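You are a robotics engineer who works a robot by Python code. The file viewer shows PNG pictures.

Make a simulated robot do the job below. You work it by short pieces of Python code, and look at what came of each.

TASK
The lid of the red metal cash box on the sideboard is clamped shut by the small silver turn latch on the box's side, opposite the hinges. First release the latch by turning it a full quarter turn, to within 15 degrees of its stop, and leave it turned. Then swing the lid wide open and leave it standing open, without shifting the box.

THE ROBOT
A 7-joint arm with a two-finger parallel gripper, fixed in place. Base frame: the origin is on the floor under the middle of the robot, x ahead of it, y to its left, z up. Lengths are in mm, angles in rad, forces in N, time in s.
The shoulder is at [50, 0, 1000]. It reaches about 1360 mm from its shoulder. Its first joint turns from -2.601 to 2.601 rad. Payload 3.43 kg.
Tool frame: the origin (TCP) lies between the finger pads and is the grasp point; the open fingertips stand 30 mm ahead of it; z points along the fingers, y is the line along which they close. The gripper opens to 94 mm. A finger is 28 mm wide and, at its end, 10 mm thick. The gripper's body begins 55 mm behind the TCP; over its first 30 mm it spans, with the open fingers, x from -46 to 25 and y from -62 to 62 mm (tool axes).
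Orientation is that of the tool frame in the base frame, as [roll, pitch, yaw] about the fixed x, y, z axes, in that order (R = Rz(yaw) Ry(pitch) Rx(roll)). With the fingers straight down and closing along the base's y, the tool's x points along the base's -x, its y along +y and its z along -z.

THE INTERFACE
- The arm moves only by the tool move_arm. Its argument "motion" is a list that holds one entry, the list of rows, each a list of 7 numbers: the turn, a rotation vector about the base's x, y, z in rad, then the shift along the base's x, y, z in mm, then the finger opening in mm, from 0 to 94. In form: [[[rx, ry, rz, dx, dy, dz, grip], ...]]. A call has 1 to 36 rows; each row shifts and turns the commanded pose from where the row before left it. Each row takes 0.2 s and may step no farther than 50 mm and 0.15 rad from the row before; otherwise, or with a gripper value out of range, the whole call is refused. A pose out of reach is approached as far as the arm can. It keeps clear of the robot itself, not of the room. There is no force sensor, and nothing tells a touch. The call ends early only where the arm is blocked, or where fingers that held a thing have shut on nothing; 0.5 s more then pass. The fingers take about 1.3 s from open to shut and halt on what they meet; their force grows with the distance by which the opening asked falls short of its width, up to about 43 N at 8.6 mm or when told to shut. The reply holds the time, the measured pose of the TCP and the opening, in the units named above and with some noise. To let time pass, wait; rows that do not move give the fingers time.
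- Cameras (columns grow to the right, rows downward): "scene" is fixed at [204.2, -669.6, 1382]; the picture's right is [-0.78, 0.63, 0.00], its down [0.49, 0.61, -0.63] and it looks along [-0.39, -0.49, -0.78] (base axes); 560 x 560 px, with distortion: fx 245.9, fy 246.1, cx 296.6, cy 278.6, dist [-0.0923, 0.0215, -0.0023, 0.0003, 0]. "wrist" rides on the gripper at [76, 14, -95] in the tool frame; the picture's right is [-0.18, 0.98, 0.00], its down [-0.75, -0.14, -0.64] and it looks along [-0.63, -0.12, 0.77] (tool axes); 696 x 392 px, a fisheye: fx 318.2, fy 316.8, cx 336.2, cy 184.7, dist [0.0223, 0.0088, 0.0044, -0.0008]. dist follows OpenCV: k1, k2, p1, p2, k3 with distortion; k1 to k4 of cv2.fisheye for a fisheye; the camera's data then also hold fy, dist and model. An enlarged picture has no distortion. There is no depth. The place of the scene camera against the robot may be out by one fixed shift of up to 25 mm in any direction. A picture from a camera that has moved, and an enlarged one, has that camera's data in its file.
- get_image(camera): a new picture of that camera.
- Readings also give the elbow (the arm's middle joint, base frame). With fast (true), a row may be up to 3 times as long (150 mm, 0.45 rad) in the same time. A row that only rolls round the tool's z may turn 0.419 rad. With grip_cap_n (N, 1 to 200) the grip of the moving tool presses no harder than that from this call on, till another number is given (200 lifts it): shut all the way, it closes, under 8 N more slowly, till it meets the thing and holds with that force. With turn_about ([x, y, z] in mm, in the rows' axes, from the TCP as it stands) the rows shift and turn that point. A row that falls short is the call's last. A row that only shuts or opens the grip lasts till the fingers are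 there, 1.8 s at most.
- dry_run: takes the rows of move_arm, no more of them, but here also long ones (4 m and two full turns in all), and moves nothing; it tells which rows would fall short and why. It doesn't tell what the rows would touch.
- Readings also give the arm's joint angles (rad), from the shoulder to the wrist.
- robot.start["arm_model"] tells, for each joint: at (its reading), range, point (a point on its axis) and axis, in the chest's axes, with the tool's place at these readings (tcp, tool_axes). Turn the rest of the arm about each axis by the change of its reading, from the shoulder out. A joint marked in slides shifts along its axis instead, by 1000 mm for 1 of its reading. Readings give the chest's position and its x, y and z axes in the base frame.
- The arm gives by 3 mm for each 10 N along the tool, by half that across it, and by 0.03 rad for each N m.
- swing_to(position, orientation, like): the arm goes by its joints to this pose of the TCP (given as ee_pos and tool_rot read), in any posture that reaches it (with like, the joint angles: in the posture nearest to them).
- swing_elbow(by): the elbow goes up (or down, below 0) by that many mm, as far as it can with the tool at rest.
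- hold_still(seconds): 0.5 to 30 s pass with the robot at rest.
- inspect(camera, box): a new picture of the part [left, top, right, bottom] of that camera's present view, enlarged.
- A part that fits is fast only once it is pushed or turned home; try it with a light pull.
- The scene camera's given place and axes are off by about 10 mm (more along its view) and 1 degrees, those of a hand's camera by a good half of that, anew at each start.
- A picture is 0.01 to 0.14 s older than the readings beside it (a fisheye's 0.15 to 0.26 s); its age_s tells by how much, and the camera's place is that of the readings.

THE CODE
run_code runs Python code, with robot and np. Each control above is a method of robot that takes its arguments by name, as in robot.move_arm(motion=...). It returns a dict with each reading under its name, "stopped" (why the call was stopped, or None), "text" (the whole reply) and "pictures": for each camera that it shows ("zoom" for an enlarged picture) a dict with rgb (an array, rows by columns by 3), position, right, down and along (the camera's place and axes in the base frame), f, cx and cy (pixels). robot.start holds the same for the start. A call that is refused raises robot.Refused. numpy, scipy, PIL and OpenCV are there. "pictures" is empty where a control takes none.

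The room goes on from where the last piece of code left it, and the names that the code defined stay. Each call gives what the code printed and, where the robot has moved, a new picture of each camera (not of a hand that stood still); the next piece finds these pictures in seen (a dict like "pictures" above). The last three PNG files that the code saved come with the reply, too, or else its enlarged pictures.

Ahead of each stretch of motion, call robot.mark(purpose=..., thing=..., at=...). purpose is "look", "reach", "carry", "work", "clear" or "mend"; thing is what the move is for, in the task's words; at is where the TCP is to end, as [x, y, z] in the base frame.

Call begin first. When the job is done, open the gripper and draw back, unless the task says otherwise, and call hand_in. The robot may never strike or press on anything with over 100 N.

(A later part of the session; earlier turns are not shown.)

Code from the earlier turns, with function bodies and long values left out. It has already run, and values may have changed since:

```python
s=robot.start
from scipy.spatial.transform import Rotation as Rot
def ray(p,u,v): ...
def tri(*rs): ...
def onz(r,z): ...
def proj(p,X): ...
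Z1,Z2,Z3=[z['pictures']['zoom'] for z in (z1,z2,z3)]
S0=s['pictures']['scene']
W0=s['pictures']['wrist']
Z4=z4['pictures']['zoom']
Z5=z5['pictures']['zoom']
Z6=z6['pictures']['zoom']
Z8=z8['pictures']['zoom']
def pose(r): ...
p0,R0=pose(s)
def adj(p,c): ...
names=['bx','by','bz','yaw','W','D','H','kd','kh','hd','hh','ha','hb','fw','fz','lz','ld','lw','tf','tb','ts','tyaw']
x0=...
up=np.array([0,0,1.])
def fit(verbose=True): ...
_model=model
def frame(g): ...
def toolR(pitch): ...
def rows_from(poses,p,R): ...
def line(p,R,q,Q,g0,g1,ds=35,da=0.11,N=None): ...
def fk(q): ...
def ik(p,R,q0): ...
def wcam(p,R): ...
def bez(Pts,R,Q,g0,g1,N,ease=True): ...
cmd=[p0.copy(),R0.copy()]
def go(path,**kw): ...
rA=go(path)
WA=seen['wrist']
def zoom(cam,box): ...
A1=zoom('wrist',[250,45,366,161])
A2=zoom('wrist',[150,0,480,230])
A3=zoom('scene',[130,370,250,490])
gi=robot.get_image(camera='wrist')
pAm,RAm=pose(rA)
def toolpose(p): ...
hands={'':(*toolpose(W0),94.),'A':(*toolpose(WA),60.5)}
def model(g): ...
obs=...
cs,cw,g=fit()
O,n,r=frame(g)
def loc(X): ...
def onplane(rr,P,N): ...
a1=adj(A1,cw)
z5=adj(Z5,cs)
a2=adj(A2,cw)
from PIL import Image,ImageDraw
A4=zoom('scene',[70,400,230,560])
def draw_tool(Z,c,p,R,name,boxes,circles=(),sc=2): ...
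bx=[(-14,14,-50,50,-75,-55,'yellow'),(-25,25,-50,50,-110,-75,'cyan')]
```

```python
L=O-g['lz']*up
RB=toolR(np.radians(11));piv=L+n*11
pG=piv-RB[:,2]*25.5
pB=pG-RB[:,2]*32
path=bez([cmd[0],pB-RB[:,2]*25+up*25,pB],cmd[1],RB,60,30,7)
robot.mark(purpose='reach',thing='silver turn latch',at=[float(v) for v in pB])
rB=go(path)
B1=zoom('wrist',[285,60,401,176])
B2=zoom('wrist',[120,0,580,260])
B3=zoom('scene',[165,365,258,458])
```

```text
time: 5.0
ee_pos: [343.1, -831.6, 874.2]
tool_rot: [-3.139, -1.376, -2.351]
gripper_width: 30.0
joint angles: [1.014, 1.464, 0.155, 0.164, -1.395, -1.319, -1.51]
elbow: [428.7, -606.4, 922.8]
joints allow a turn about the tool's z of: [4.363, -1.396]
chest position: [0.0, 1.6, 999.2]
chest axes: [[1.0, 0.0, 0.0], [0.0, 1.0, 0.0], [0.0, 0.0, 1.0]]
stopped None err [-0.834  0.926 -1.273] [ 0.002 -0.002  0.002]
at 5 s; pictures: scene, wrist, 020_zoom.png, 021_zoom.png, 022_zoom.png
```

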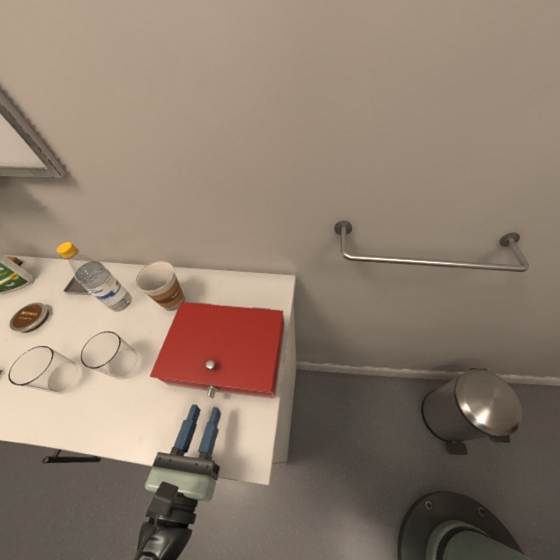

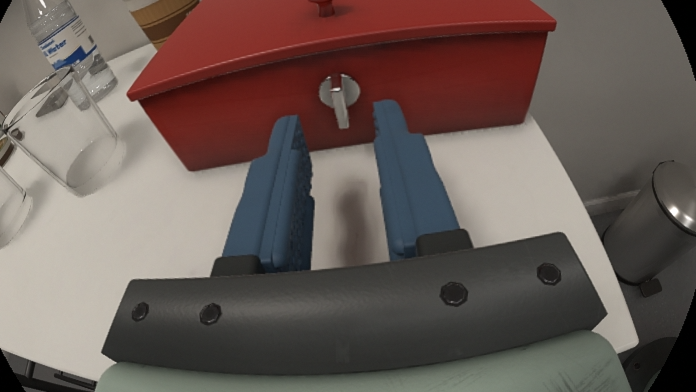

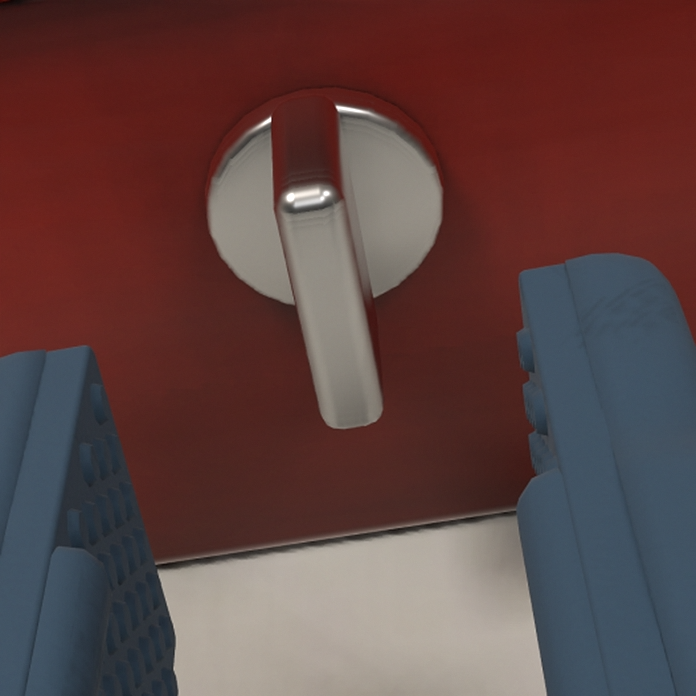

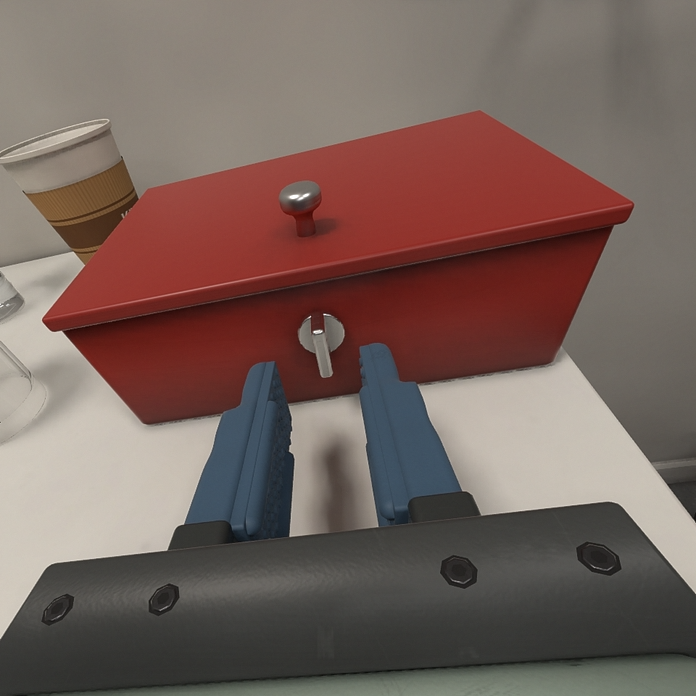

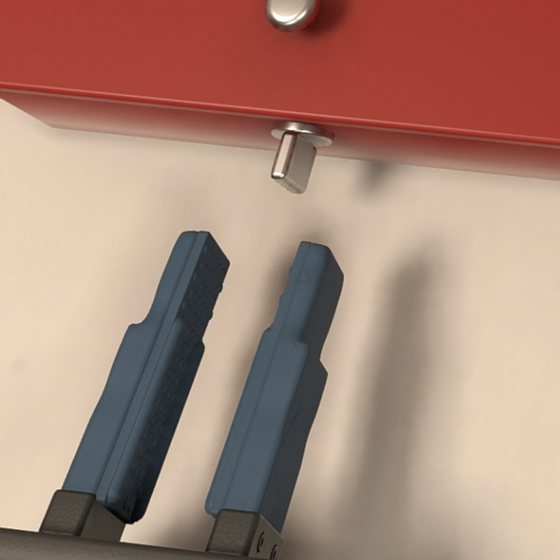

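```python
WB=seen['wrist']
hands['B']=(*toolpose(B1),30.0)
print(hands['B'][0],pB)
obs+=[('w',B2,'FL',(43,318),2),('w',B2,'FR',(634,204),2),('w',B2,'BR',(479,110),2),('w',B2,'BL',(149,187),2),
      ('w',B2,'knob',(299,187),2),('w',B1,'wt',(308,197),5),('w',B1,'wb',(352,428),5),('w',B1,'dl',(207,218),5),('w',B1,'dr',(443,189),5),
      ('w',B2,'FLb',(144,424),2),('w',B2,'FRb',(554,361),2),
      ('s',B3,'f+-B',(209,232),3),('s',B3,'f--B',(230,262),3),('s',B3,'f++B',(301,241),3),
      ('w',B1,'f+-B',(93,345),6),('w',B1,'f--B',(176,640),8),('w',B1,'f++B',(519,270),6)]
cs,cw,g=fit()
O,n,r=frame(g)
b1=adj(B1,cw);b2=adj(B2,cw);a1=adj(A1,cw);a2=adj(A2,cw);z2a=adj(Z2,cs);z1a=adj(Z1,cs);z3a=adj(Z3,cw);b3=adj(B3,cs)
for nm,rs in dict(wt=[ray(b1,308,197),ray(a1,380,581),ray(z2a,251,424)],wb=[ray(b1,352,428),ray(a1,419,642),ray(z2a,282,451)],knob=[ray(b2,300,197),ray(a1,293,151),ray(z2a,273,169),ray(z3a,421,532)],stem=[ray(b2,306,232),ray(a1,319,214)]).items():
    X,e=tri(*rs);print(nm,loc(X),e)
print('bottom edge',loc(tri(ray(b1,340,541),ray(a1,440,606))[0]))
print('lid under edge',loc(onplane(ray(b2,312,282),O,n)))
print('wing sides',[loc(onplane(ray(b1,*uv),O+n*(g['ld']-1),n)) for uv in [(277,215),(345,205),(320,412),(383,405)]])
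print('knob',[loc(onplane(ray(b2,*uv),O-n*g['kd'],n)) for uv in [(279,201),(321,192),(299,187),(303,213),(306,232)]])
pb,Rb,_=hands['B']
tl=tri(ray(b1,93,345),ray(b3,209,232));tr=tri(ray(b1,519,270),ray(b3,301,241))
print('tips',loc(tl[0]),tl[1],loc(tr[0]),tr[1],'nominal',loc(pb+Rb@[14,0,30]),loc(pB+RB@[14,0,30]))
s0=adj(S0,cs);w0=adj(W0,cw)
print('rail flange',loc(tri(ray(s0,343,228),ray(w0,178,68))[0]),'bend',loc(tri(ray(s0,346,255),ray(w0,267,113))[0]))
z6a=adj(Z6,cw)
print('table back',[loc(onz(ray(z6a,*uv),O[2]-g['H'])) for uv in [(280,3),(55,555)]],[loc(onz(ray(a2,*uv),O[2]-g['H'])) for uv in [(70,79),(380,3)]])
```

```text
[ 341.634 -832.395  874.706] [ 343.934 -832.526  875.473]
cost 55.98843309115935 143
cs [-28.616  15.616   2.174  -0.023  -0.011   0.014] cw [-3.51   1.858  3.999 -0.004  0.01   0.003]
{'bx': (296.1, 0.6), 'by': (-877.5, 0.6), 'bz': (899.0, 0.7), 'yaw': (0.787, 0.003), 'W': (239.7, 0.9), 'D': (172.0, 0.8), 'H': (75.7, 0.8), 'kd': (30.8, 0.8), 'kh': (18.3, 0.7), 'hd': (3.1, 0.8), 'hh': (-4.4, 1.0), 'ha': (90.5, 0.8), 'hb': (49.3, 0.8), 'fw': (14.0, 0.3), 'fz': (26.7, 0.8), 'lz': (30.0, 0.7), 'ld': (18.1, 0.6), 'lw': (12.3, 0.3), 'tf': (144.8, 1.7), 'tb': (332.7, 4.3), 'ts': (129.9, 1.5), 'tyaw': (0.789, 0.008), 'fy': (1.1, 0.2), 'ov': (1.6, 0.4), 'dr': (10.9, 0.3), 'dt': (2.1, 0.7), 'wth': (3.0, 200.0), 'lx': (0.0, 200.0)}
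  res s wt (251, 424) [-3.729  7.683]
  res w knob (289, 136) [ 8.356 -8.844]
  res w wt (380, 581) [ 8.549 -2.986]
  res w FL (43, 318) [-3.648  3.211]
  res w BL (149, 187) [-4.06   3.734]
  res w dl (207, 218) [-2.529 10.185]
wt [ -0.565  16.737 -19.183] [0.7, 1.3, 0.7]
wb [ -0.209  17.569 -43.397] [0.3, 0.6, 0.4]
knob [ -0.555 -31.266  14.897] [1.1, 1.5, 0.8, 0.6]
stem [ -0.43  -28.708   2.358] [0.8, 0.8]
bottom edge [ -3.467  -1.619 -76.361]
lid under edge [ 0.615  0.    -6.271]
wing sides [array([ -2.609,  17.056, -19.799]), array([  2.979,  17.056, -19.998]), array([ -2.729,  17.056, -41.003]), array([  2.995,  17.056, -41.397])]
knob [array([ -8.507, -30.809,  15.397]), array([  9.528, -30.809,  15.238]), array([  0.887, -30.809,  18.677]), array([  0.528, -30.809,   9.077]), array([  0.275, -30.809,   1.405])]
tips [-16.029  36.063 -15.017] [0.0, 0.0] [ 15.575  35.537 -15.363] [0.2, 0.2] nominal [ -0.576  31.959 -16.286] [ -2.302  33.501 -15.473]
rail flange [ 239.953 -336.818  101.162] bend [ 243.906 -252.283  103.783]
table back [array([ 123.028, -334.714,  -75.67 ]), array([-183.149, -334.859,  -75.67 ])] [array([-209.211, -332.396,  -75.67 ]), array([  33.868, -333.207,  -75.67 ])]
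at 5 s; pictures: none, as the robot has not moved
```

```python
pG=cmd[0]-29*n-2.1*up+0.3*r
RG=cmd[1].copy()
robot.mark(purpose='reach',thing='silver turn latch',at=[float(v) for v in pG])
path=line(cmd[0],cmd[1],pG,RG,30,18,N=3)+[(pG,RG,0)]
rG=go(path,grip_cap_n=12)
G1=zoom('wrist',[280,65,396,181])
G3=zoom('scene',[165,365,258,458])
```

```text
time: 8.1
ee_pos: [321.2, -853.7, 873.5]
tool_rot: [-3.139, -1.374, -2.352]
gripper_width: 6.1
joint angles: [1.049, 1.464, 0.161, 0.168, -1.396, -1.288, -1.515]
elbow: [409.3, -626.5, 922.2]
joints allow a turn about the tool's z of: [4.538, -1.396]
chest position: [0.0, 1.6, 999.2]
chest axes: [[1.0, 0.0, 0.0], [0.0, 1.0, 0.0], [0.0, 0.0, 1.0]]
stopped None err [-2.049 -0.845  0.127] [ 0.003 -0.004  0.001]
at 8 s; pictures: scene, wrist, 025_zoom.png, 026_zoom.png
```

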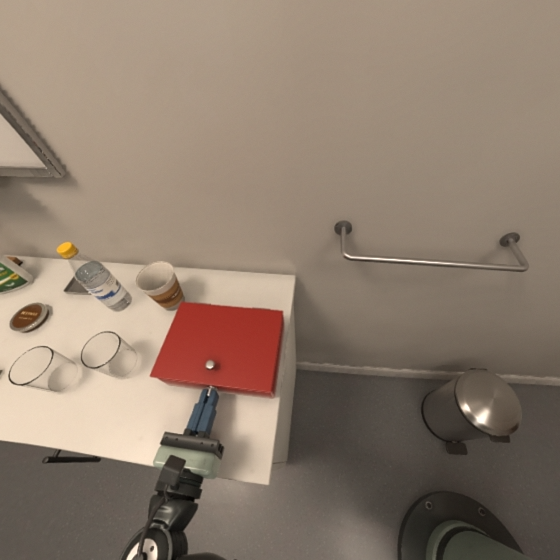

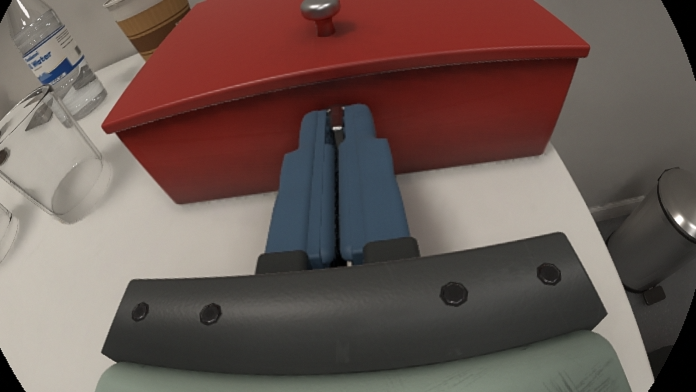

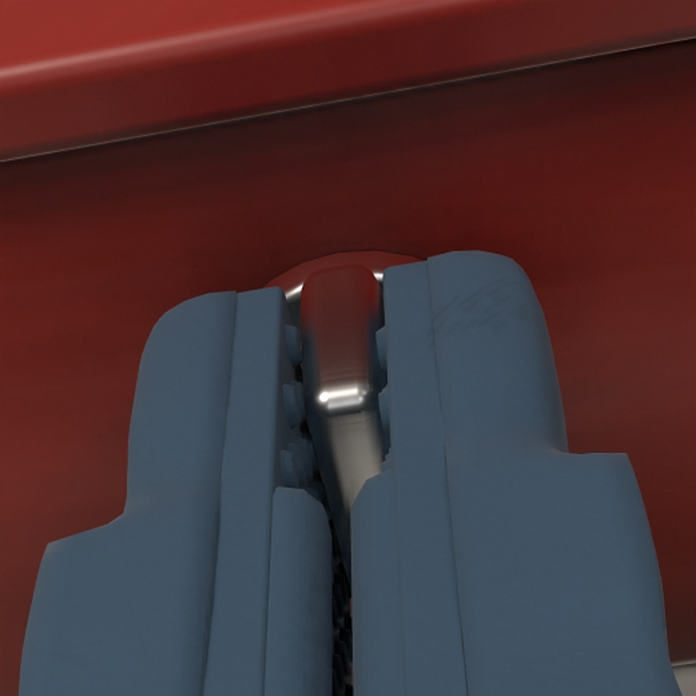

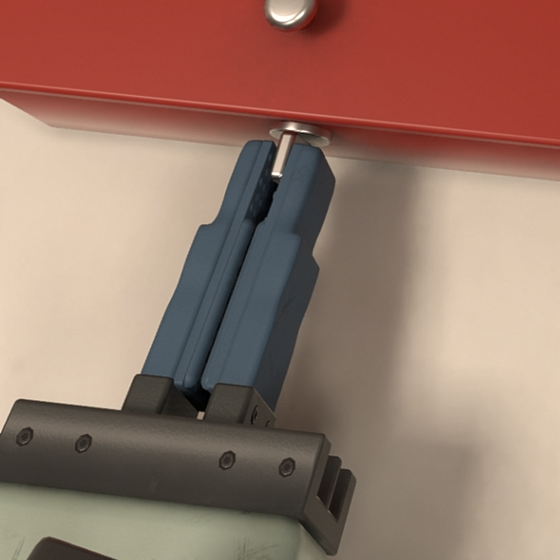

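```python
def rolled(a): return RG@Rot.from_rotvec([0,0,a]).as_matrix()
robot.mark(purpose='work',thing='silver turn latch',at=[float(v) for v in pG])
rT=go([(pG,rolled(a),0) for a in (0.06,0.13,0.2)])
T1=zoom('wrist',[280,65,396,181])
T3=zoom('scene',[165,365,258,458])
```

```text
time: 9.1
ee_pos: [321.0, -853.6, 873.3]
tool_rot: [-2.354, -1.294, 3.126]
gripper_width: 6.3
joint angles: [1.049, 1.463, 0.161, 0.168, -1.4, -1.288, -1.316]
elbow: [410.5, -628.2, 921.0]
joints allow a turn about the tool's z of: [4.189, -1.571]
chest position: [0.0, 1.6, 999.2]
chest axes: [[1.0, 0.0, 0.0], [0.0, 1.0, 0.0], [0.0, 0.0, 1.0]]
stopped None err [-2.249 -0.745 -0.073] [ 0.002 -0.001  0.001]
at 9 s; pictures: scene, wrist, 029_zoom.png, 030_zoom.png
```

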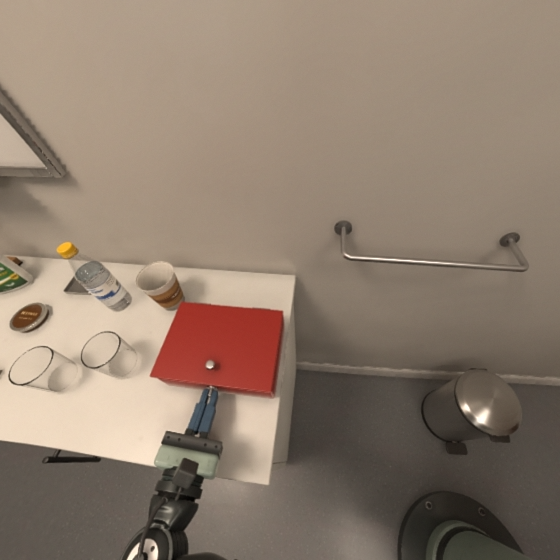

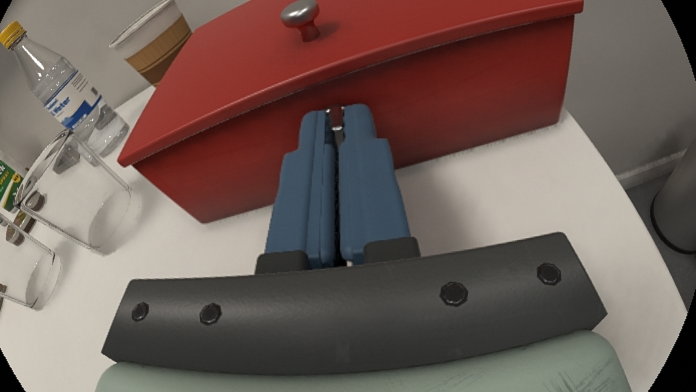

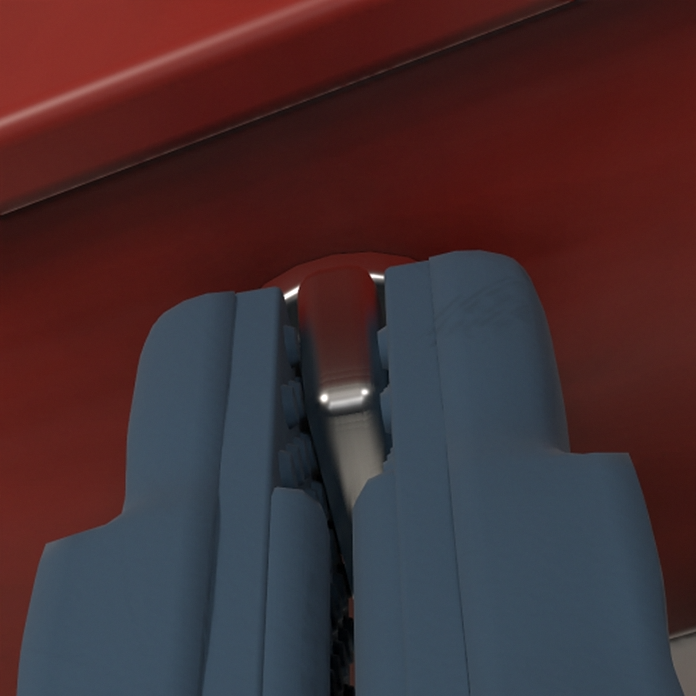

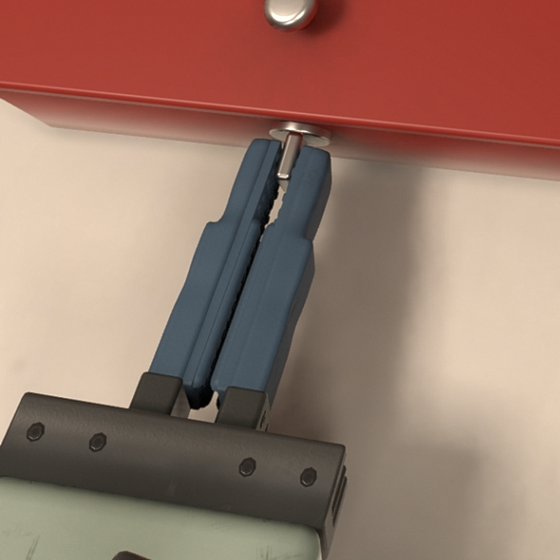

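```python
g1=adj(G1,cw);g3=adj(G3,cs)
print(loc(tri(ray(g1,283,287),ray(g3,274,141))[0]),loc(tri(ray(g1,383,267),ray(g3,299,146))[0]),loc(tri(ray(g1,343,398),ray(g3,277,175))[0]))
angs=[0.33,0.5,0.68,0.86,1.04,1.2,1.35,1.47,1.55,1.58]
rT=go([(pG,rolled(a),0) for a in angs])
T1=zoom('wrist',[280,65,396,181])
T3=zoom('scene',[150,365,280,495])
```

```text
[ -4.431   5.774 -17.318] [  3.854   6.2   -17.299] [ -0.836  15.877 -19.833]
time: 12.0
ee_pos: [322.6, -853.0, 872.1]
tool_rot: [-1.763, 0.003, 2.36]
gripper_width: 7.6
joint angles: [1.049, 1.463, 0.161, 0.168, -1.401, -1.288, 0.063]
elbow: [411.9, -625.8, 920.4]
joints allow a turn about the tool's z of: [2.793, -2.967]
chest position: [0.0, 1.5, 999.2]
chest axes: [[1.0, 0.0, -0.0001], [0.0, 1.0, 0.0001], [0.0001, -0.0001, 1.0]]
stopped None err [-0.649 -0.145 -1.273] [0.004 0.004 0.   ]
at 12 s; pictures: scene, wrist, 033_zoom.png, 034_zoom.png
```

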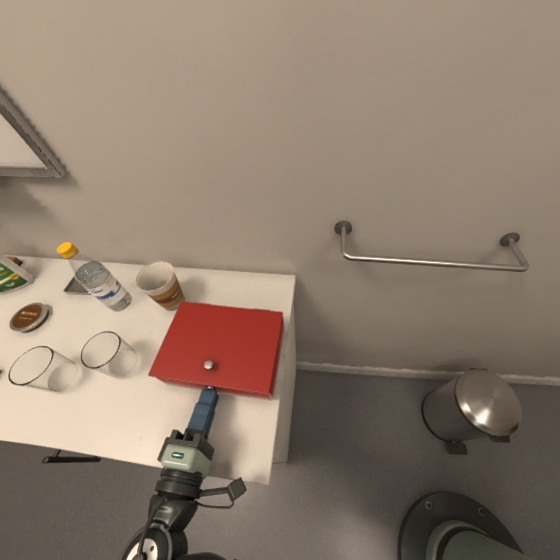

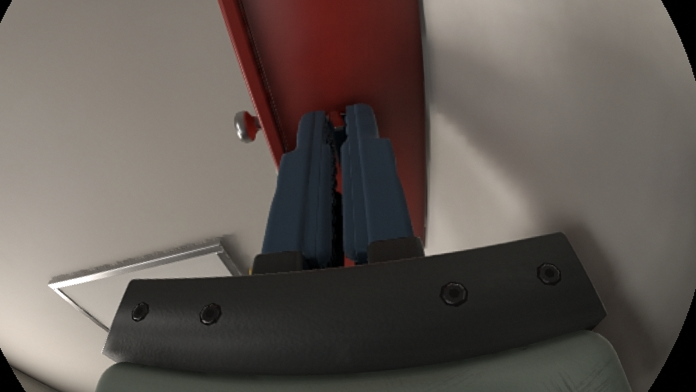

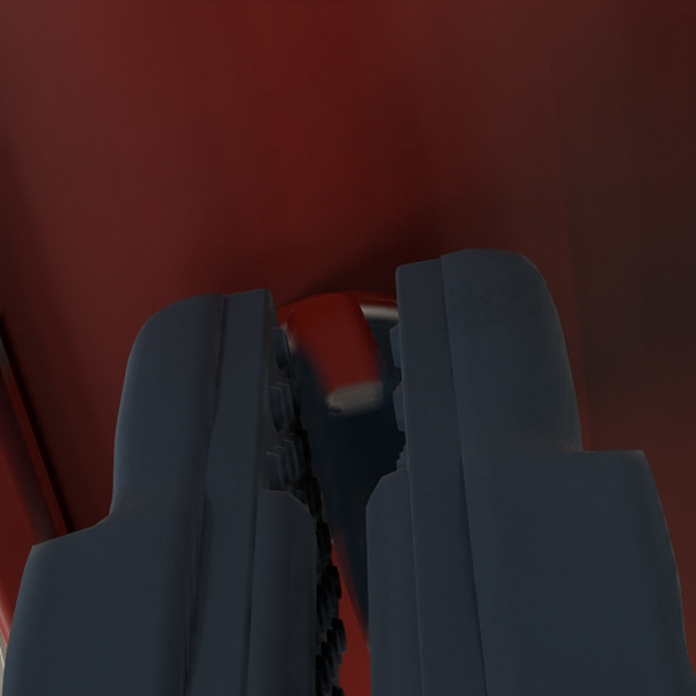

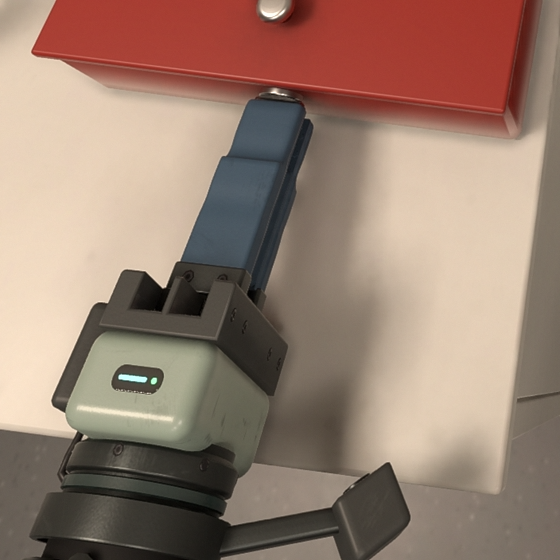

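```python
T4=zoom('scene',[135,270,305,440])
T5=zoom('wrist',[200,0,480,280])
Image.fromarray(T4['rgb']).save('a.png')
Image.fromarray(T5['rgb']).save('b.png')
Image.fromarray(((T4['rgb'].astype(int)+Z1['rgb'])//2).astype(np.uint8)).resize((1120,1120),Image.LANCZOS).save('c.png')
```

```text
at 12 s; pictures: a.png, b.png, c.png
```

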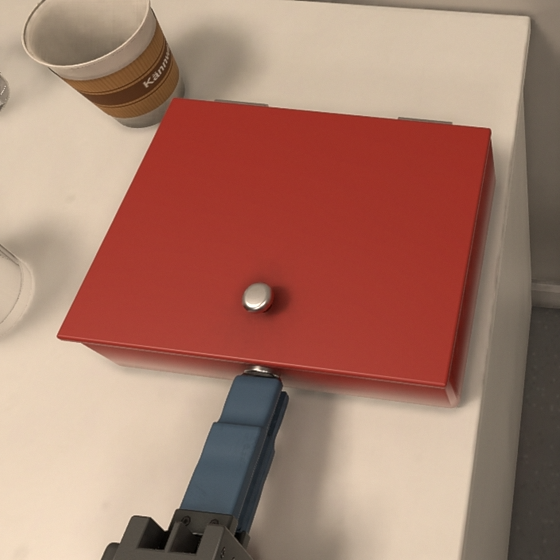

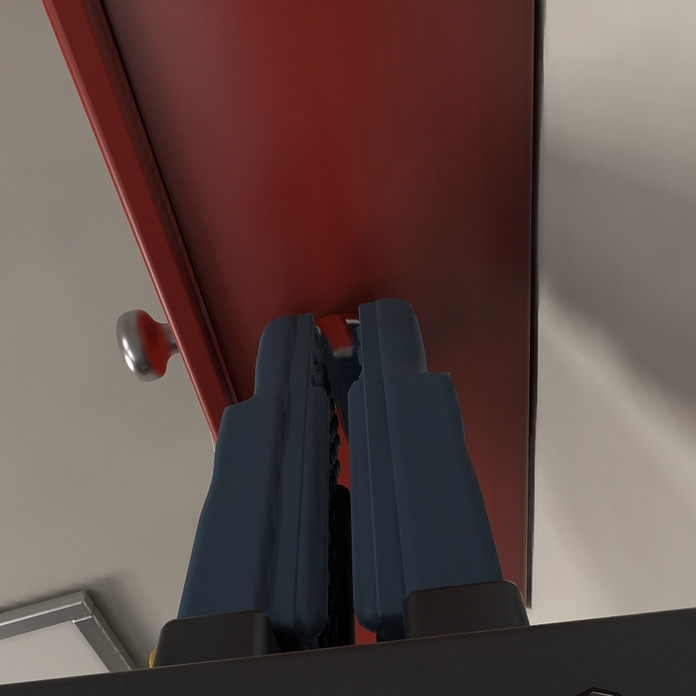

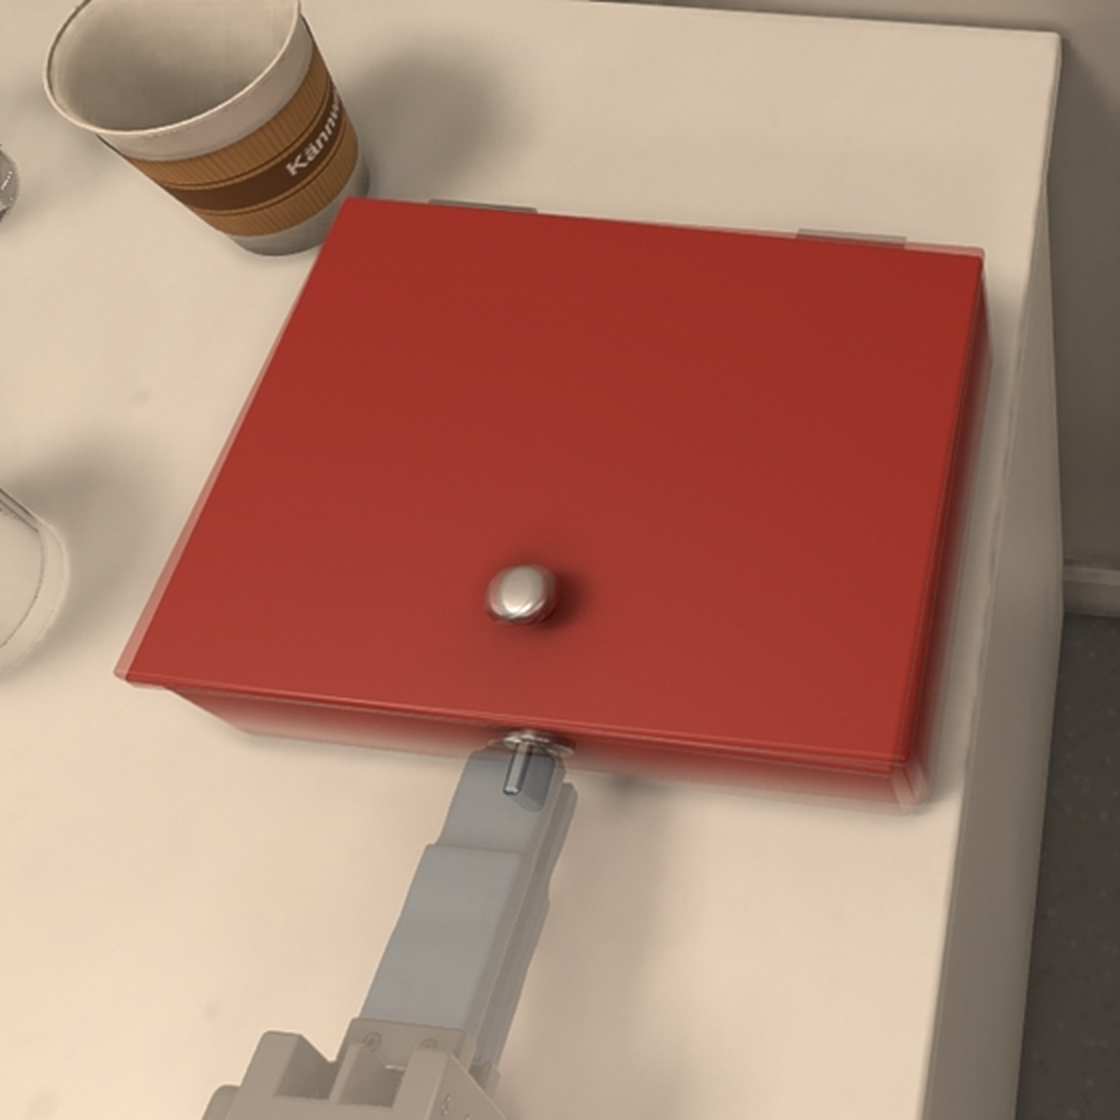

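```python
t4=adj(T4,cs)
old=np.array([loc(onz(ray(z1a,*uv),O[2])) for uv in [(174,99),(492,124),(456,379),(63,341)]])
new=np.array([loc(onz(ray(t4,*uv),O[2])) for uv in [(174,98),(491,128),(447,385),(57,337)]])
print(old,new-old,(new-old).mean(0))
FL=Rot.from_rotvec([0,0,np.pi]).as_matrix()
def toolF(p,roll=np.pi): return toolR(np.radians(p))@Rot.from_rotvec([0,0,roll]).as_matrix()
K=O-31*n+14.5*up-4*r
gp=np.array([5.,0,19.])   # knob centre in the tool frame
RK=toolF(30);pK=K-RK@gp;pP=pK-RK[:,2]*30
def boxpts(xa,xb,ya,yb,za,zb): return np.array([[x,y,z] for x in np.linspace(xa,xb,3) for y in np.linspace(ya,yb,3) for z in np.linspace(za,zb,9)],float)
def handpts(w): return np.vstack([boxpts(-14,14,w/2,w/2+11,0,30),boxpts(-14,14,-w/2-11,-w/2,0,30),boxpts(-15,15,-w/2-18,w/2+18,-52,5),boxpts(-25,25,-48,48,-108,-55),boxpts(-46,-25,-17,17,-105,-55),boxpts(56,97,-5,35,-130,-86)])
def clear(path):
    for p,R,w in path:
        X=np.array([loc(x) for x in p+handpts(w)@R.T])
        dbox=np.linalg.norm(np.maximum(0,np.maximum(np.array([-125,-175,-76])-X,X-np.array([121,2,0]))),axis=1).min()
        dw=np.linalg.norm(np.maximum(0,np.maximum(np.array([-17,0,-34])-X,X-np.array([9,20,-28]))),axis=1).min()
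        print(loc(p),'table',round(X[:,2].min()+76,1),'box',round(dbox,1),'wing',round(dw,1))
Rn=cmd[1].copy();zt=Rn[:,2]
pathR=[(pG,Rn,22),(pG-zt*8+up*0.5,Rn,22),(pG-zt*22+up*3,Rn,22)]
pathK=[]
a=pathR[-1][0];b=a-zt*18+up*22;c=pP+n*30+up*5
for t,ro in zip([0.1,0.22,0.34,0.46,0.57,0.67,0.76,0.84,0.9,0.95,0.98,1.0],[0.06,0.17,0.31,0.45,0.59,0.735,0.88,1.025,1.17,1.315,1.46,np.pi-1.58]):
    pathK.append(((1-t)**3*a+3*t*(1-t)**2*b+3*t*t*(1-t)*c+t**3*pP,toolF(11+19*t,1.58+ro),22+16*t))
clear(pathR+pathK)
rows=rows_from(pathR+pathK,*cmd);print([round(np.linalg.norm(x[:3]),3) for x in rows])
print(robot.dry_run(motion=[rows])['text'])
```

```text
[[-119.462 -171.292    0.   ]
 [ 119.548 -171.674    0.   ]
 [ 121.413   -0.714    0.   ]
 [-119.439    1.328    0.   ]] [[-0.344 -0.847  0.   ]
 [-0.276  3.331  0.   ]
 [-4.687  3.7    0.   ]
 [-4.79  -1.866  0.   ]] [-2.524  1.08   0.   ]
[ -1.884  36.621 -25.591] table 13.6 box 0.9 wing 5.8
[ -1.855  44.474 -23.565] table 15.6 box 8.8 wing 5.3
[ -1.805  58.217 -18.393] table 20.8 box 22.5 wing 10.9
[ -1.85   61.94  -10.349] table 29.6 box 26.1 wing 15.1
[-2.051 62.603  0.034] table 40.6 box 28.5 wing 18.5
[-2.365 59.717 10.606] table 51.0 box 28.3 wing 19.5
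[-2.745 53.921 20.722] table 55.8 box 26.3 wing 19.1
[-3.111 46.595 29.044] table 59.4 box 22.2 wing 20.7
[-3.426 38.693 35.391] table 62.3 box 17.9 wing 24.4
[-3.673 30.885 39.79 ] table 64.8 box 13.3 wing 29.1
[-3.845 23.617 42.43 ] table 67.2 box 8.6 wing 33.3
[-3.937 18.082 43.504] table 69.1 box 8.2 wing 37.1
[-3.984 13.48  43.741] table 71.8 box 11.0 wing 40.9
[-3.997 10.743 43.575] table 75.1 box 14.0 wing 43.8
[-4.     8.935 43.33 ] table 78.3 box 16.2 wing 45.7
[np.float64(0.0), np.float64(0.0), np.float64(0.0), np.float64(0.069), np.float64(0.117), np.float64(0.146), np.float64(0.146), np.float64(0.145), np.float64(0.149), np.float64(0.148), np.float64(0.147), np.float64(0.146), np.float64(0.146), np.float64(0.145), np.float64(0.102)]
every row is in reach
at 12 s; pictures: scene, wrist
```

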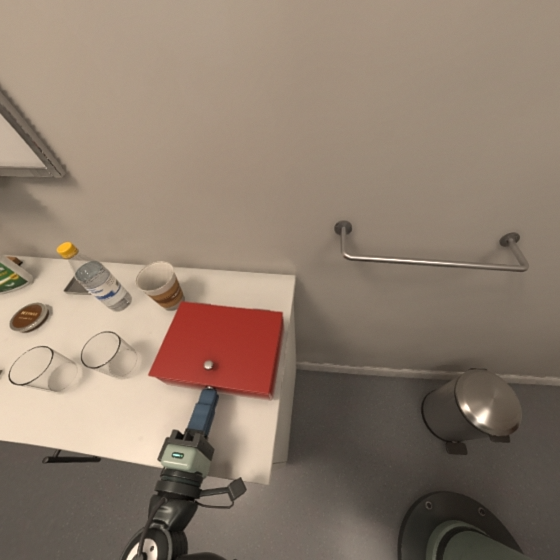

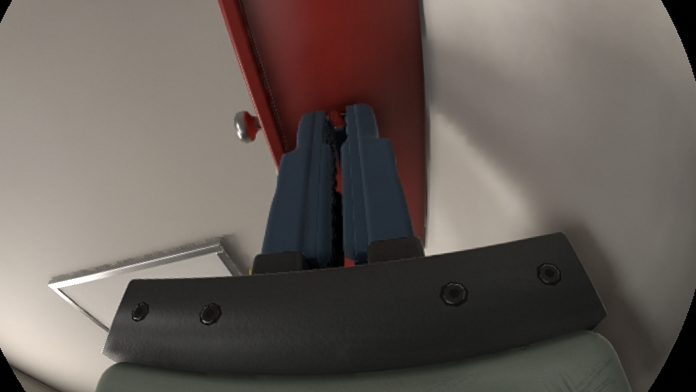

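```python
pathR=[(pG,Rn,16),(pG-zt*8+up*0.0,Rn,16),(pG-zt*22+up*2,Rn,16)]
a=pathR[-1][0];b=a-zt*18+up*22;c=pP+n*34+up*12
pathK=[]
for t,ro in zip([0.1,0.22,0.34,0.46,0.57,0.67,0.76,0.84,0.9,0.95,0.98,1.0],[0.06,0.17,0.31,0.45,0.59,0.735,0.88,1.025,1.17,1.315,1.46,np.pi-1.58]):
    pathK.append(((1-t)**3*a+3*t*(1-t)**2*b+3*t*t*(1-t)*c+t**3*pP,toolF(11+19*t,1.58+ro),16+20*t if t<0.8 else 36))
robot.mark(purpose='clear',thing='silver turn latch',at=[float(v) for v in a])
rR=go(pathR)
R3=zoom('scene',[180,345,245,410])
if rR['stopped'] is None:
    robot.mark(purpose='reach',thing='knob of the lid',at=[float(v) for v in pP])
    rP=go(pathK)
    P1=zoom('wrist',[200,0,480,280])
    P4=zoom('scene',[135,270,305,440])
```

```text
time: 14.1
ee_pos: [336.7, -836.9, 878.1]
tool_rot: [-1.764, 0.013, 2.359]
gripper_width: 17.4
joint angles: [1.023, 1.47, 0.157, 0.164, -1.398, -1.314, 0.068]
elbow: [423.4, -612.9, 925.3]
joints allow a turn about the tool's z of: [2.793, -2.967]
chest position: [0.0, 1.6, 999.2]
chest axes: [[1.0, 0.0, 0.0], [0.0, 1.0, 0.0], [0.0, 0.0, 1.0]]
stopped None err [-1.738  0.603 -1.471] [-0.002 -0.004 -0.001]
time: 16.9
ee_pos: [304.9, -874.4, 941.8]
tool_rot: [-3.139, 1.044, 0.789]
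gripper_width: 36.0
joint angles: [1.107, 1.621, 0.168, 0.175, -1.009, -1.319, 1.36]
elbow: [379.2, -663.2, 1037.8]
joints allow a turn about the tool's z of: [1.571, -4.363]
chest position: [0.0, 1.6, 999.2]
chest axes: [[1.0, 0.0, 0.0], [0.0, 1.0, 0.0], [0.0, 0.0, 1.0]]
stopped None err [-0.304 -0.442 -0.494] [ 0.003 -0.001 -0.   ]
at 17 s; pictures: scene, wrist, 041_zoom.png, 043_zoom.png, 044_zoom.png
```

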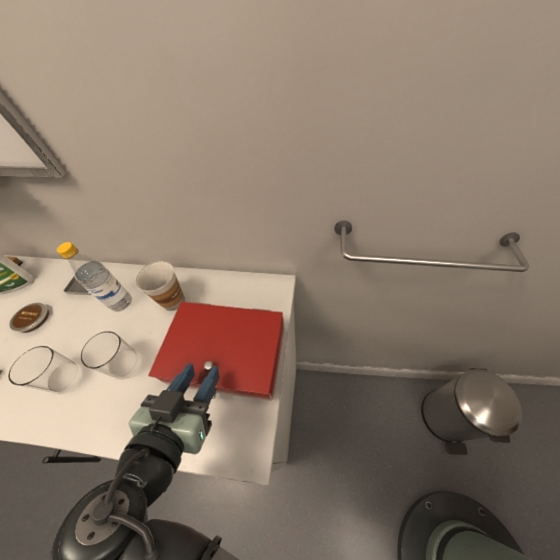

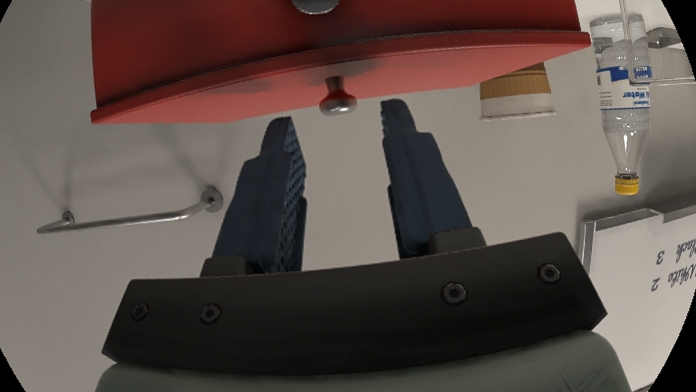

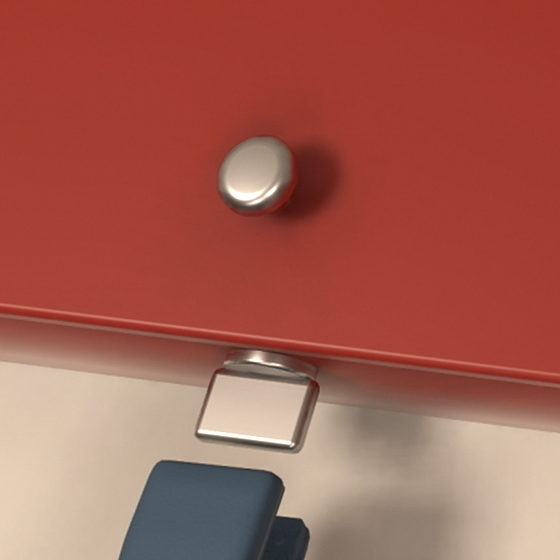

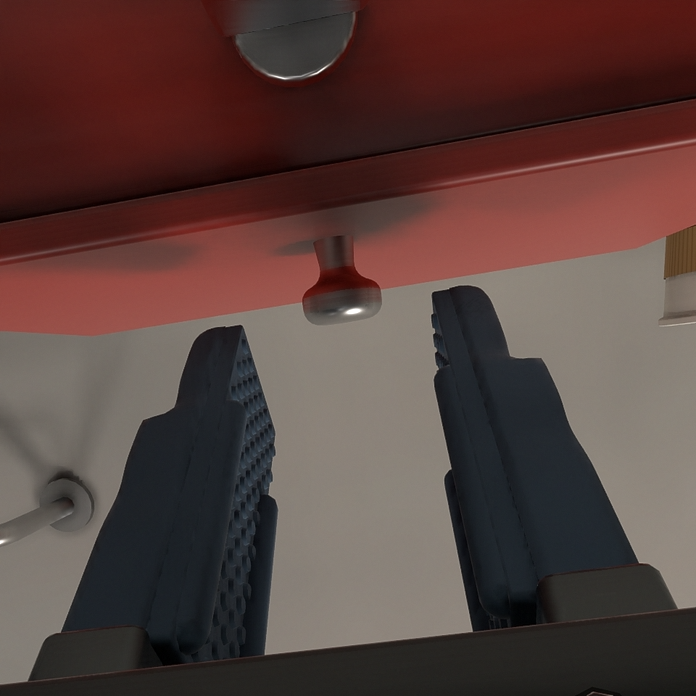

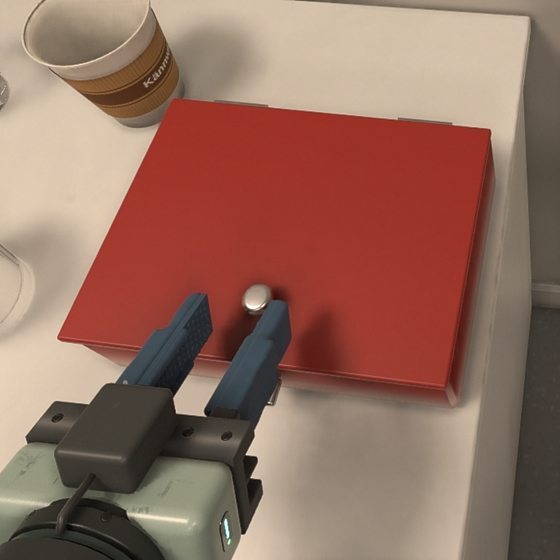

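```python
WP=seen['wrist']
P2=zoom('scene',[165,340,235,410])
P5=zoom('wrist',[270,0,400,130])
p1=adj(P1,cw);p4=adj(P4,cs);r3=adj(R3,cs);wp=adj(WP,cw)
new=np.array([loc(onz(ray(p4,*uv),O[2])) for uv in [(174,98),(491,129),(447,387),(57,338)]]);print(new-old)
print('knob',loc(tri(ray(p1,342,302),ray(r3,258,175))[0]),tri(ray(p1,342,302),ray(r3,258,175))[1], loc(onz(ray(r3,258,175),O[2]+14.9)),loc(onz(ray(z2a,273,169),O[2]+14.9)))
pp,Rp=toolpose(P1);print('cam tool',loc(pp),'cmd',loc(cmd[0]),'ee',loc(pose(rP)[0]))
# fingertips from the wrist camera, on the plane of the fitted tip
for uv in [(242,325),(432,292)]:
    print(loc(onplane(ray(p1,*uv),pp+Rp[:,2]*g['fz'],Rp[:,2])))
print('left finger low corner',loc(tri(ray(p1,432,292),ray(p4,213,332))[0]),tri(ray(p1,432,292),ray(p4,213,332))[1])
print('rail flange',loc(tri(ray(p1,66,503),ray(s0,343,228),ray(w0,178,68))[0]))
print('wing ends',[loc(onplane(ray(r3,*uv),O+n*18,n)) for uv in [(198,434),(298,446)]])
```

```text
[[-0.344 -0.847  0.   ]
 [-0.166  4.144  0.   ]
 [-4.505  4.757  0.   ]
 [-4.506 -1.31   0.   ]]
knob [ -3.683 -30.308  15.109] [0.6, 0.6] [ -3.144 -30.251  14.9  ] [ -0.075 -31.935  14.9  ]
cam tool [-3.952  7.043 43.659] cmd [-4.     8.935 43.33 ] ee [-4.097  8.408 42.836]
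[14.988 -8.958 18.147]
[-23.108  -8.921  18.101]
left finger low corner [-22.614  -8.432  17.933] [0.5, 0.5]
rail flange [ 240.346 -336.731  100.771]
wing ends [array([-15.507,  18.   , -28.224]), array([  8.55 ,  18.   , -29.487])]
at 17 s; pictures: 046_zoom.png, 047_zoom.png
```

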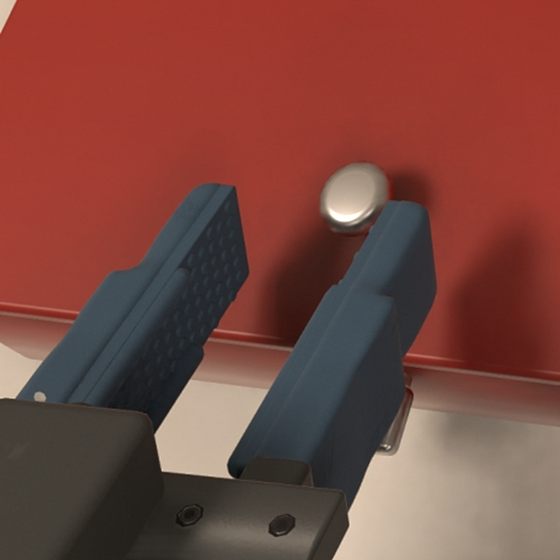

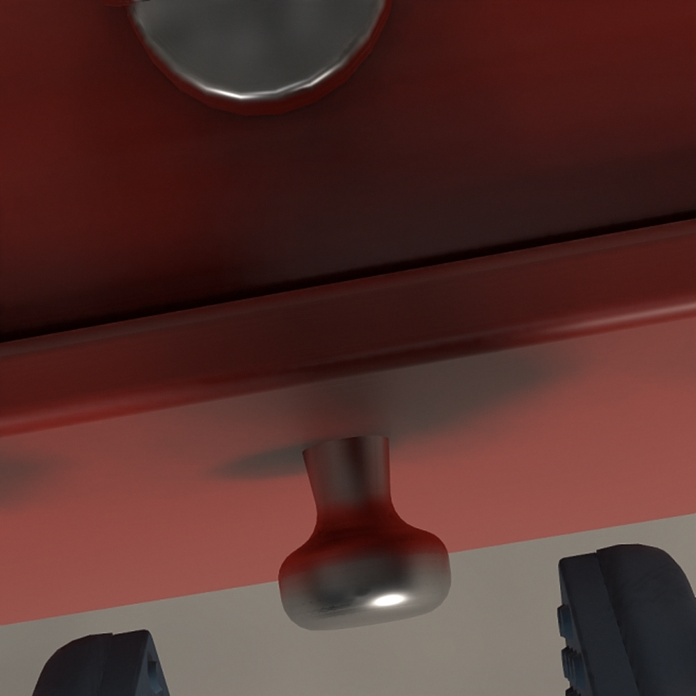

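```python
yaw2=g['yaw']-0.0235
n2=np.array([np.cos(yaw2),np.sin(yaw2),0]);r2=np.cross(up,n2)
e=[loc(onplane(ray(p1,*uv),O+n*3,n2)) for uv in [(236,37),(358,12)]];print('wing slope deg',np.degrees(np.arctan((e[1][2]-e[0][2])/(e[1][0]-e[0][0]))))
def toolF2(p):
    p=np.radians(p);z=-n2*np.cos(p)-up*np.sin(p);y=-r2;return np.array([np.cross(y,z),y,z]).T
bias=(pp-cmd[0])*0.6
Kw=O-3.5*r-30.3*n+15*up
pK=cmd[0]-25.5*n-12.9*up+0.1*r;RK=toolF2(30)
gp=RK.T@(Kw-bias-pK);print('knob in tool',gp)
pK=pK+RK[:,1]*gp[1];gp[1]=0
Hc=Kw-bias-143.9*n2-20*up
def arc(th,pitch):
    t=np.radians(th);e1=n2*np.cos(t)+up*np.sin(t);e2=-n2*np.sin(t)+up*np.cos(t)
    R=toolF2(pitch);return Hc+143.9*e1+20*e2-R@gp,R
pit=lambda th:30+th*0.67
print(robot.dry_run(motion=[rows_from([(*arc(t,pit(t)),0) for t in range(0,106,5)],*cmd)])['text'])
robot.mark(purpose='reach',thing='knob of the lid',at=[float(v) for v in pK])
rK=go(line(cmd[0],cmd[1],pK,RK,36,28,N=3)+[(pK,RK,0)],grip_cap_n=10)
K1=zoom('wrist',[270,50,400,180])
if rK['stopped'] is None and 14<rK['gripper_width']<21:
    path=[(*arc(t,pit(t)),0) for t in (1,3,6,10,15,20,25,30,34,36)]
    robot.mark(purpose='work',thing='lid of the red cash box',at=[float(v) for v in path[-1][0]])
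    rO=go(path)
    O1=zoom('wrist',[270,50,400,180])
O4=zoom('scene',[135,270,305,440])
```

```text
wing slope deg -0.18164071429447504
knob in tool [ 7.231 -0.075 18.73 ]
every row is in reach
time: 18.9
ee_pos: [286.0, -891.6, 928.9]
tool_rot: [-3.14, 1.043, 0.769]
gripper_width: 17.8
joint angles: [1.134, 1.606, 0.173, 0.18, -1.011, -1.306, 1.368]
elbow: [366.9, -680.9, 1026.0]
joints allow a turn about the tool's z of: [1.571, -4.363]
chest position: [0.0, 1.6, 999.2]
chest axes: [[1.0, 0.0, 0.0], [0.0, 1.0, 0.0], [0.0, 0.0, 1.0]]
stopped None err [-1.08   0.294 -0.494] [ 0.003 -0.002  0.004]
time: 21.3
ee_pos: [252.9, -924.8, 1012.8]
tool_rot: [-3.136, 0.627, 0.764]
gripper_width: 17.8
joint angles: [1.243, 1.765, 0.201, 0.208, -0.565, -1.487, 1.103]
elbow: [306.8, -751.7, 1156.7]
joints allow a turn about the tool's z of: [1.92, -4.014]
chest position: [0.0, 1.5, 999.2]
chest axes: [[1.0, 0.0, 0.0], [0.0, 1.0, 0.0001], [0.0, -0.0001, 1.0]]
stopped None err [-0.427 -0.596 -1.144] [ 0.003  0.004 -0.003]
at 21 s; pictures: scene, wrist, 050_zoom.png, 052_zoom.png, 053_zoom.png
```

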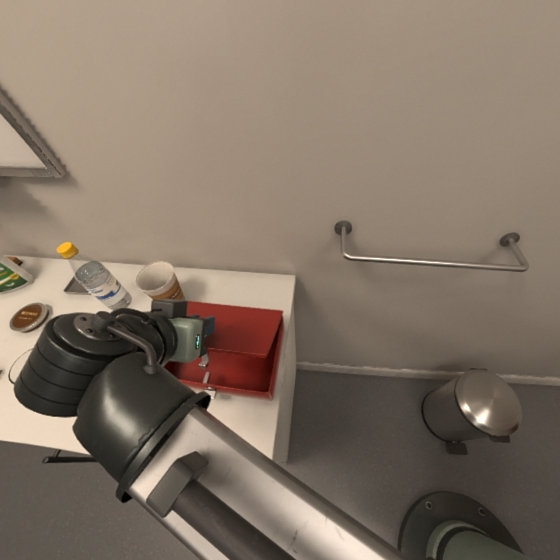

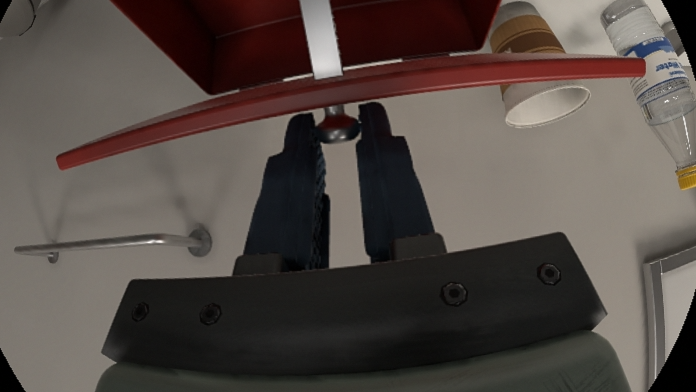

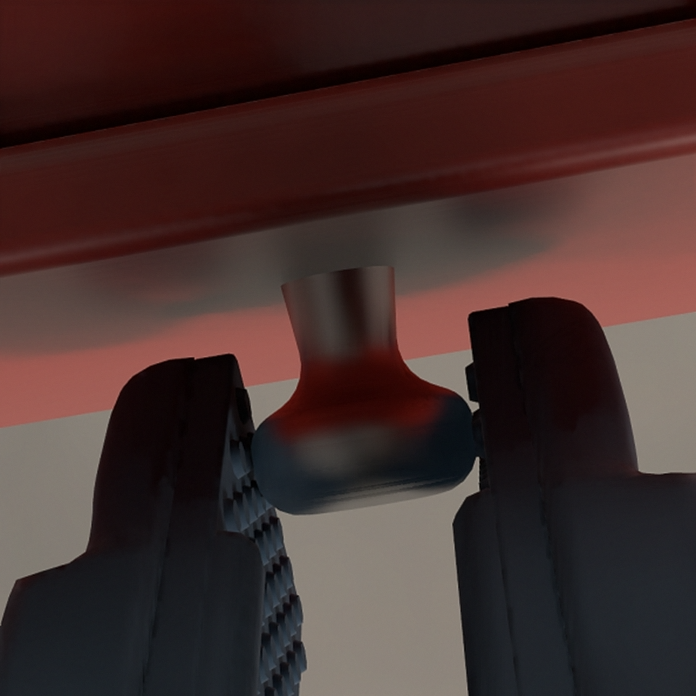

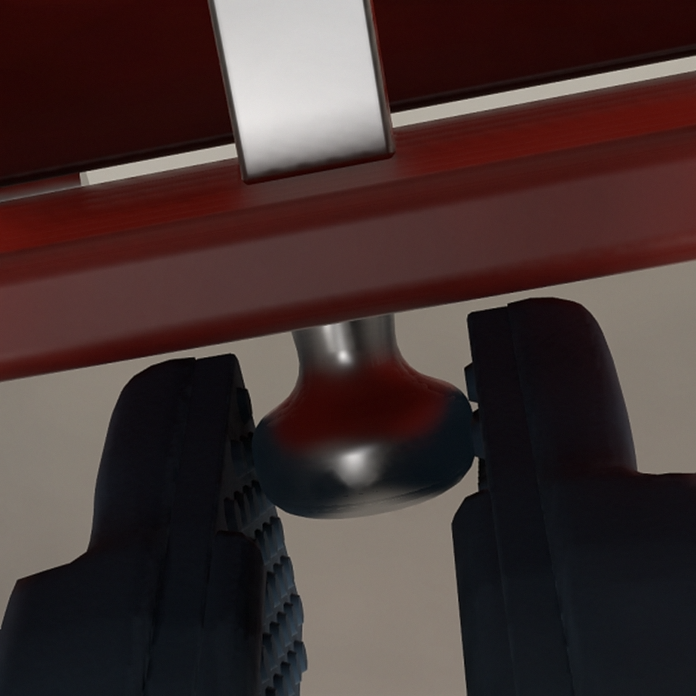

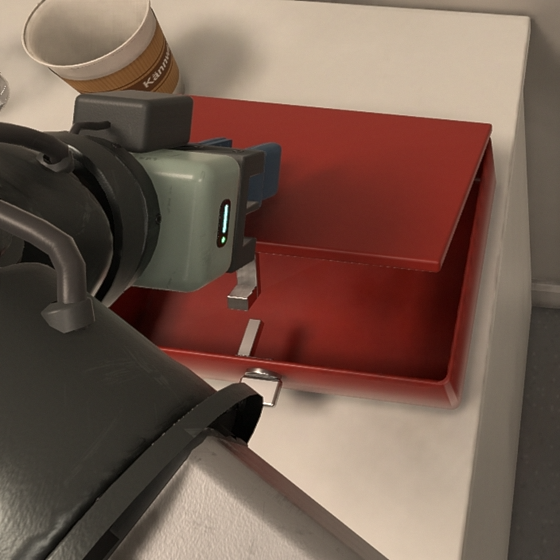

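```python
O5=zoom('scene',[0,270,240,510])
def wristframe(rr):
    p,R=pose(rr);w=p-200*R[:,2];b=w-np.array([50,0,1000.]);b/=np.linalg.norm(b)
    a=np.cross(b,R[:,2]);a/=np.linalg.norm(a);return w,a,b,np.cross(a,b)
def draww(Z,rr,name,L):
    q=adj(Z,cs);w,a,b,c=wristframe(rr);im=Image.fromarray(Z['rgb']).resize((1120,1120),Image.LANCZOS);d=ImageDraw.Draw(im)
    t=np.linspace(0,2*np.pi,60)[:,None]
    for h,rad,col in L: d.line([tuple(u) for u in proj(q,w+h*a+rad*(np.cos(t)*b+np.sin(t)*c))*2],fill=col)
    im.save(name)
LL=[(-35,40,'yellow'),(35,40,'cyan'),(0,40,'red')]
draww(O5,rO,'a.png',LL);draww(Z8,s,'b.png',LL)
for th,pt in [(90,88),(95,92),(100,97),(103,99),(105,101)]:
    p,R=arc(th,pt);print(th,loc(p),loc(p-200*R[:,2]),ik(p,R,np.array(rO['joint angles'])))
```

```text
90 [   0.477 -199.591  157.674] [   0.313 -192.613  357.552] [ 1.463  1.817  0.272  0.279 -0.028 -1.796  0.908]
95 [   0.801 -213.36   154.878] [   0.965 -220.338  354.756] [ 1.484  1.811  0.28   0.287  0.028 -1.833  0.901]
100 [   1.125 -227.154  150.753] [   1.698 -251.521  349.262] [ 1.507  1.802  0.289  0.296  0.098 -1.879  0.897]
103 [   1.308 -234.938  147.884] [   2.043 -266.216  345.421] [ 1.518  1.796  0.293  0.3    0.126 -1.897  0.895]
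105 [   1.432 -240.241  145.629] [   2.329 -278.393  341.954] [ 1.526  1.791  0.297  0.304  0.153 -1.915  0.895]
at 21 s; pictures: a.png, b.png
```

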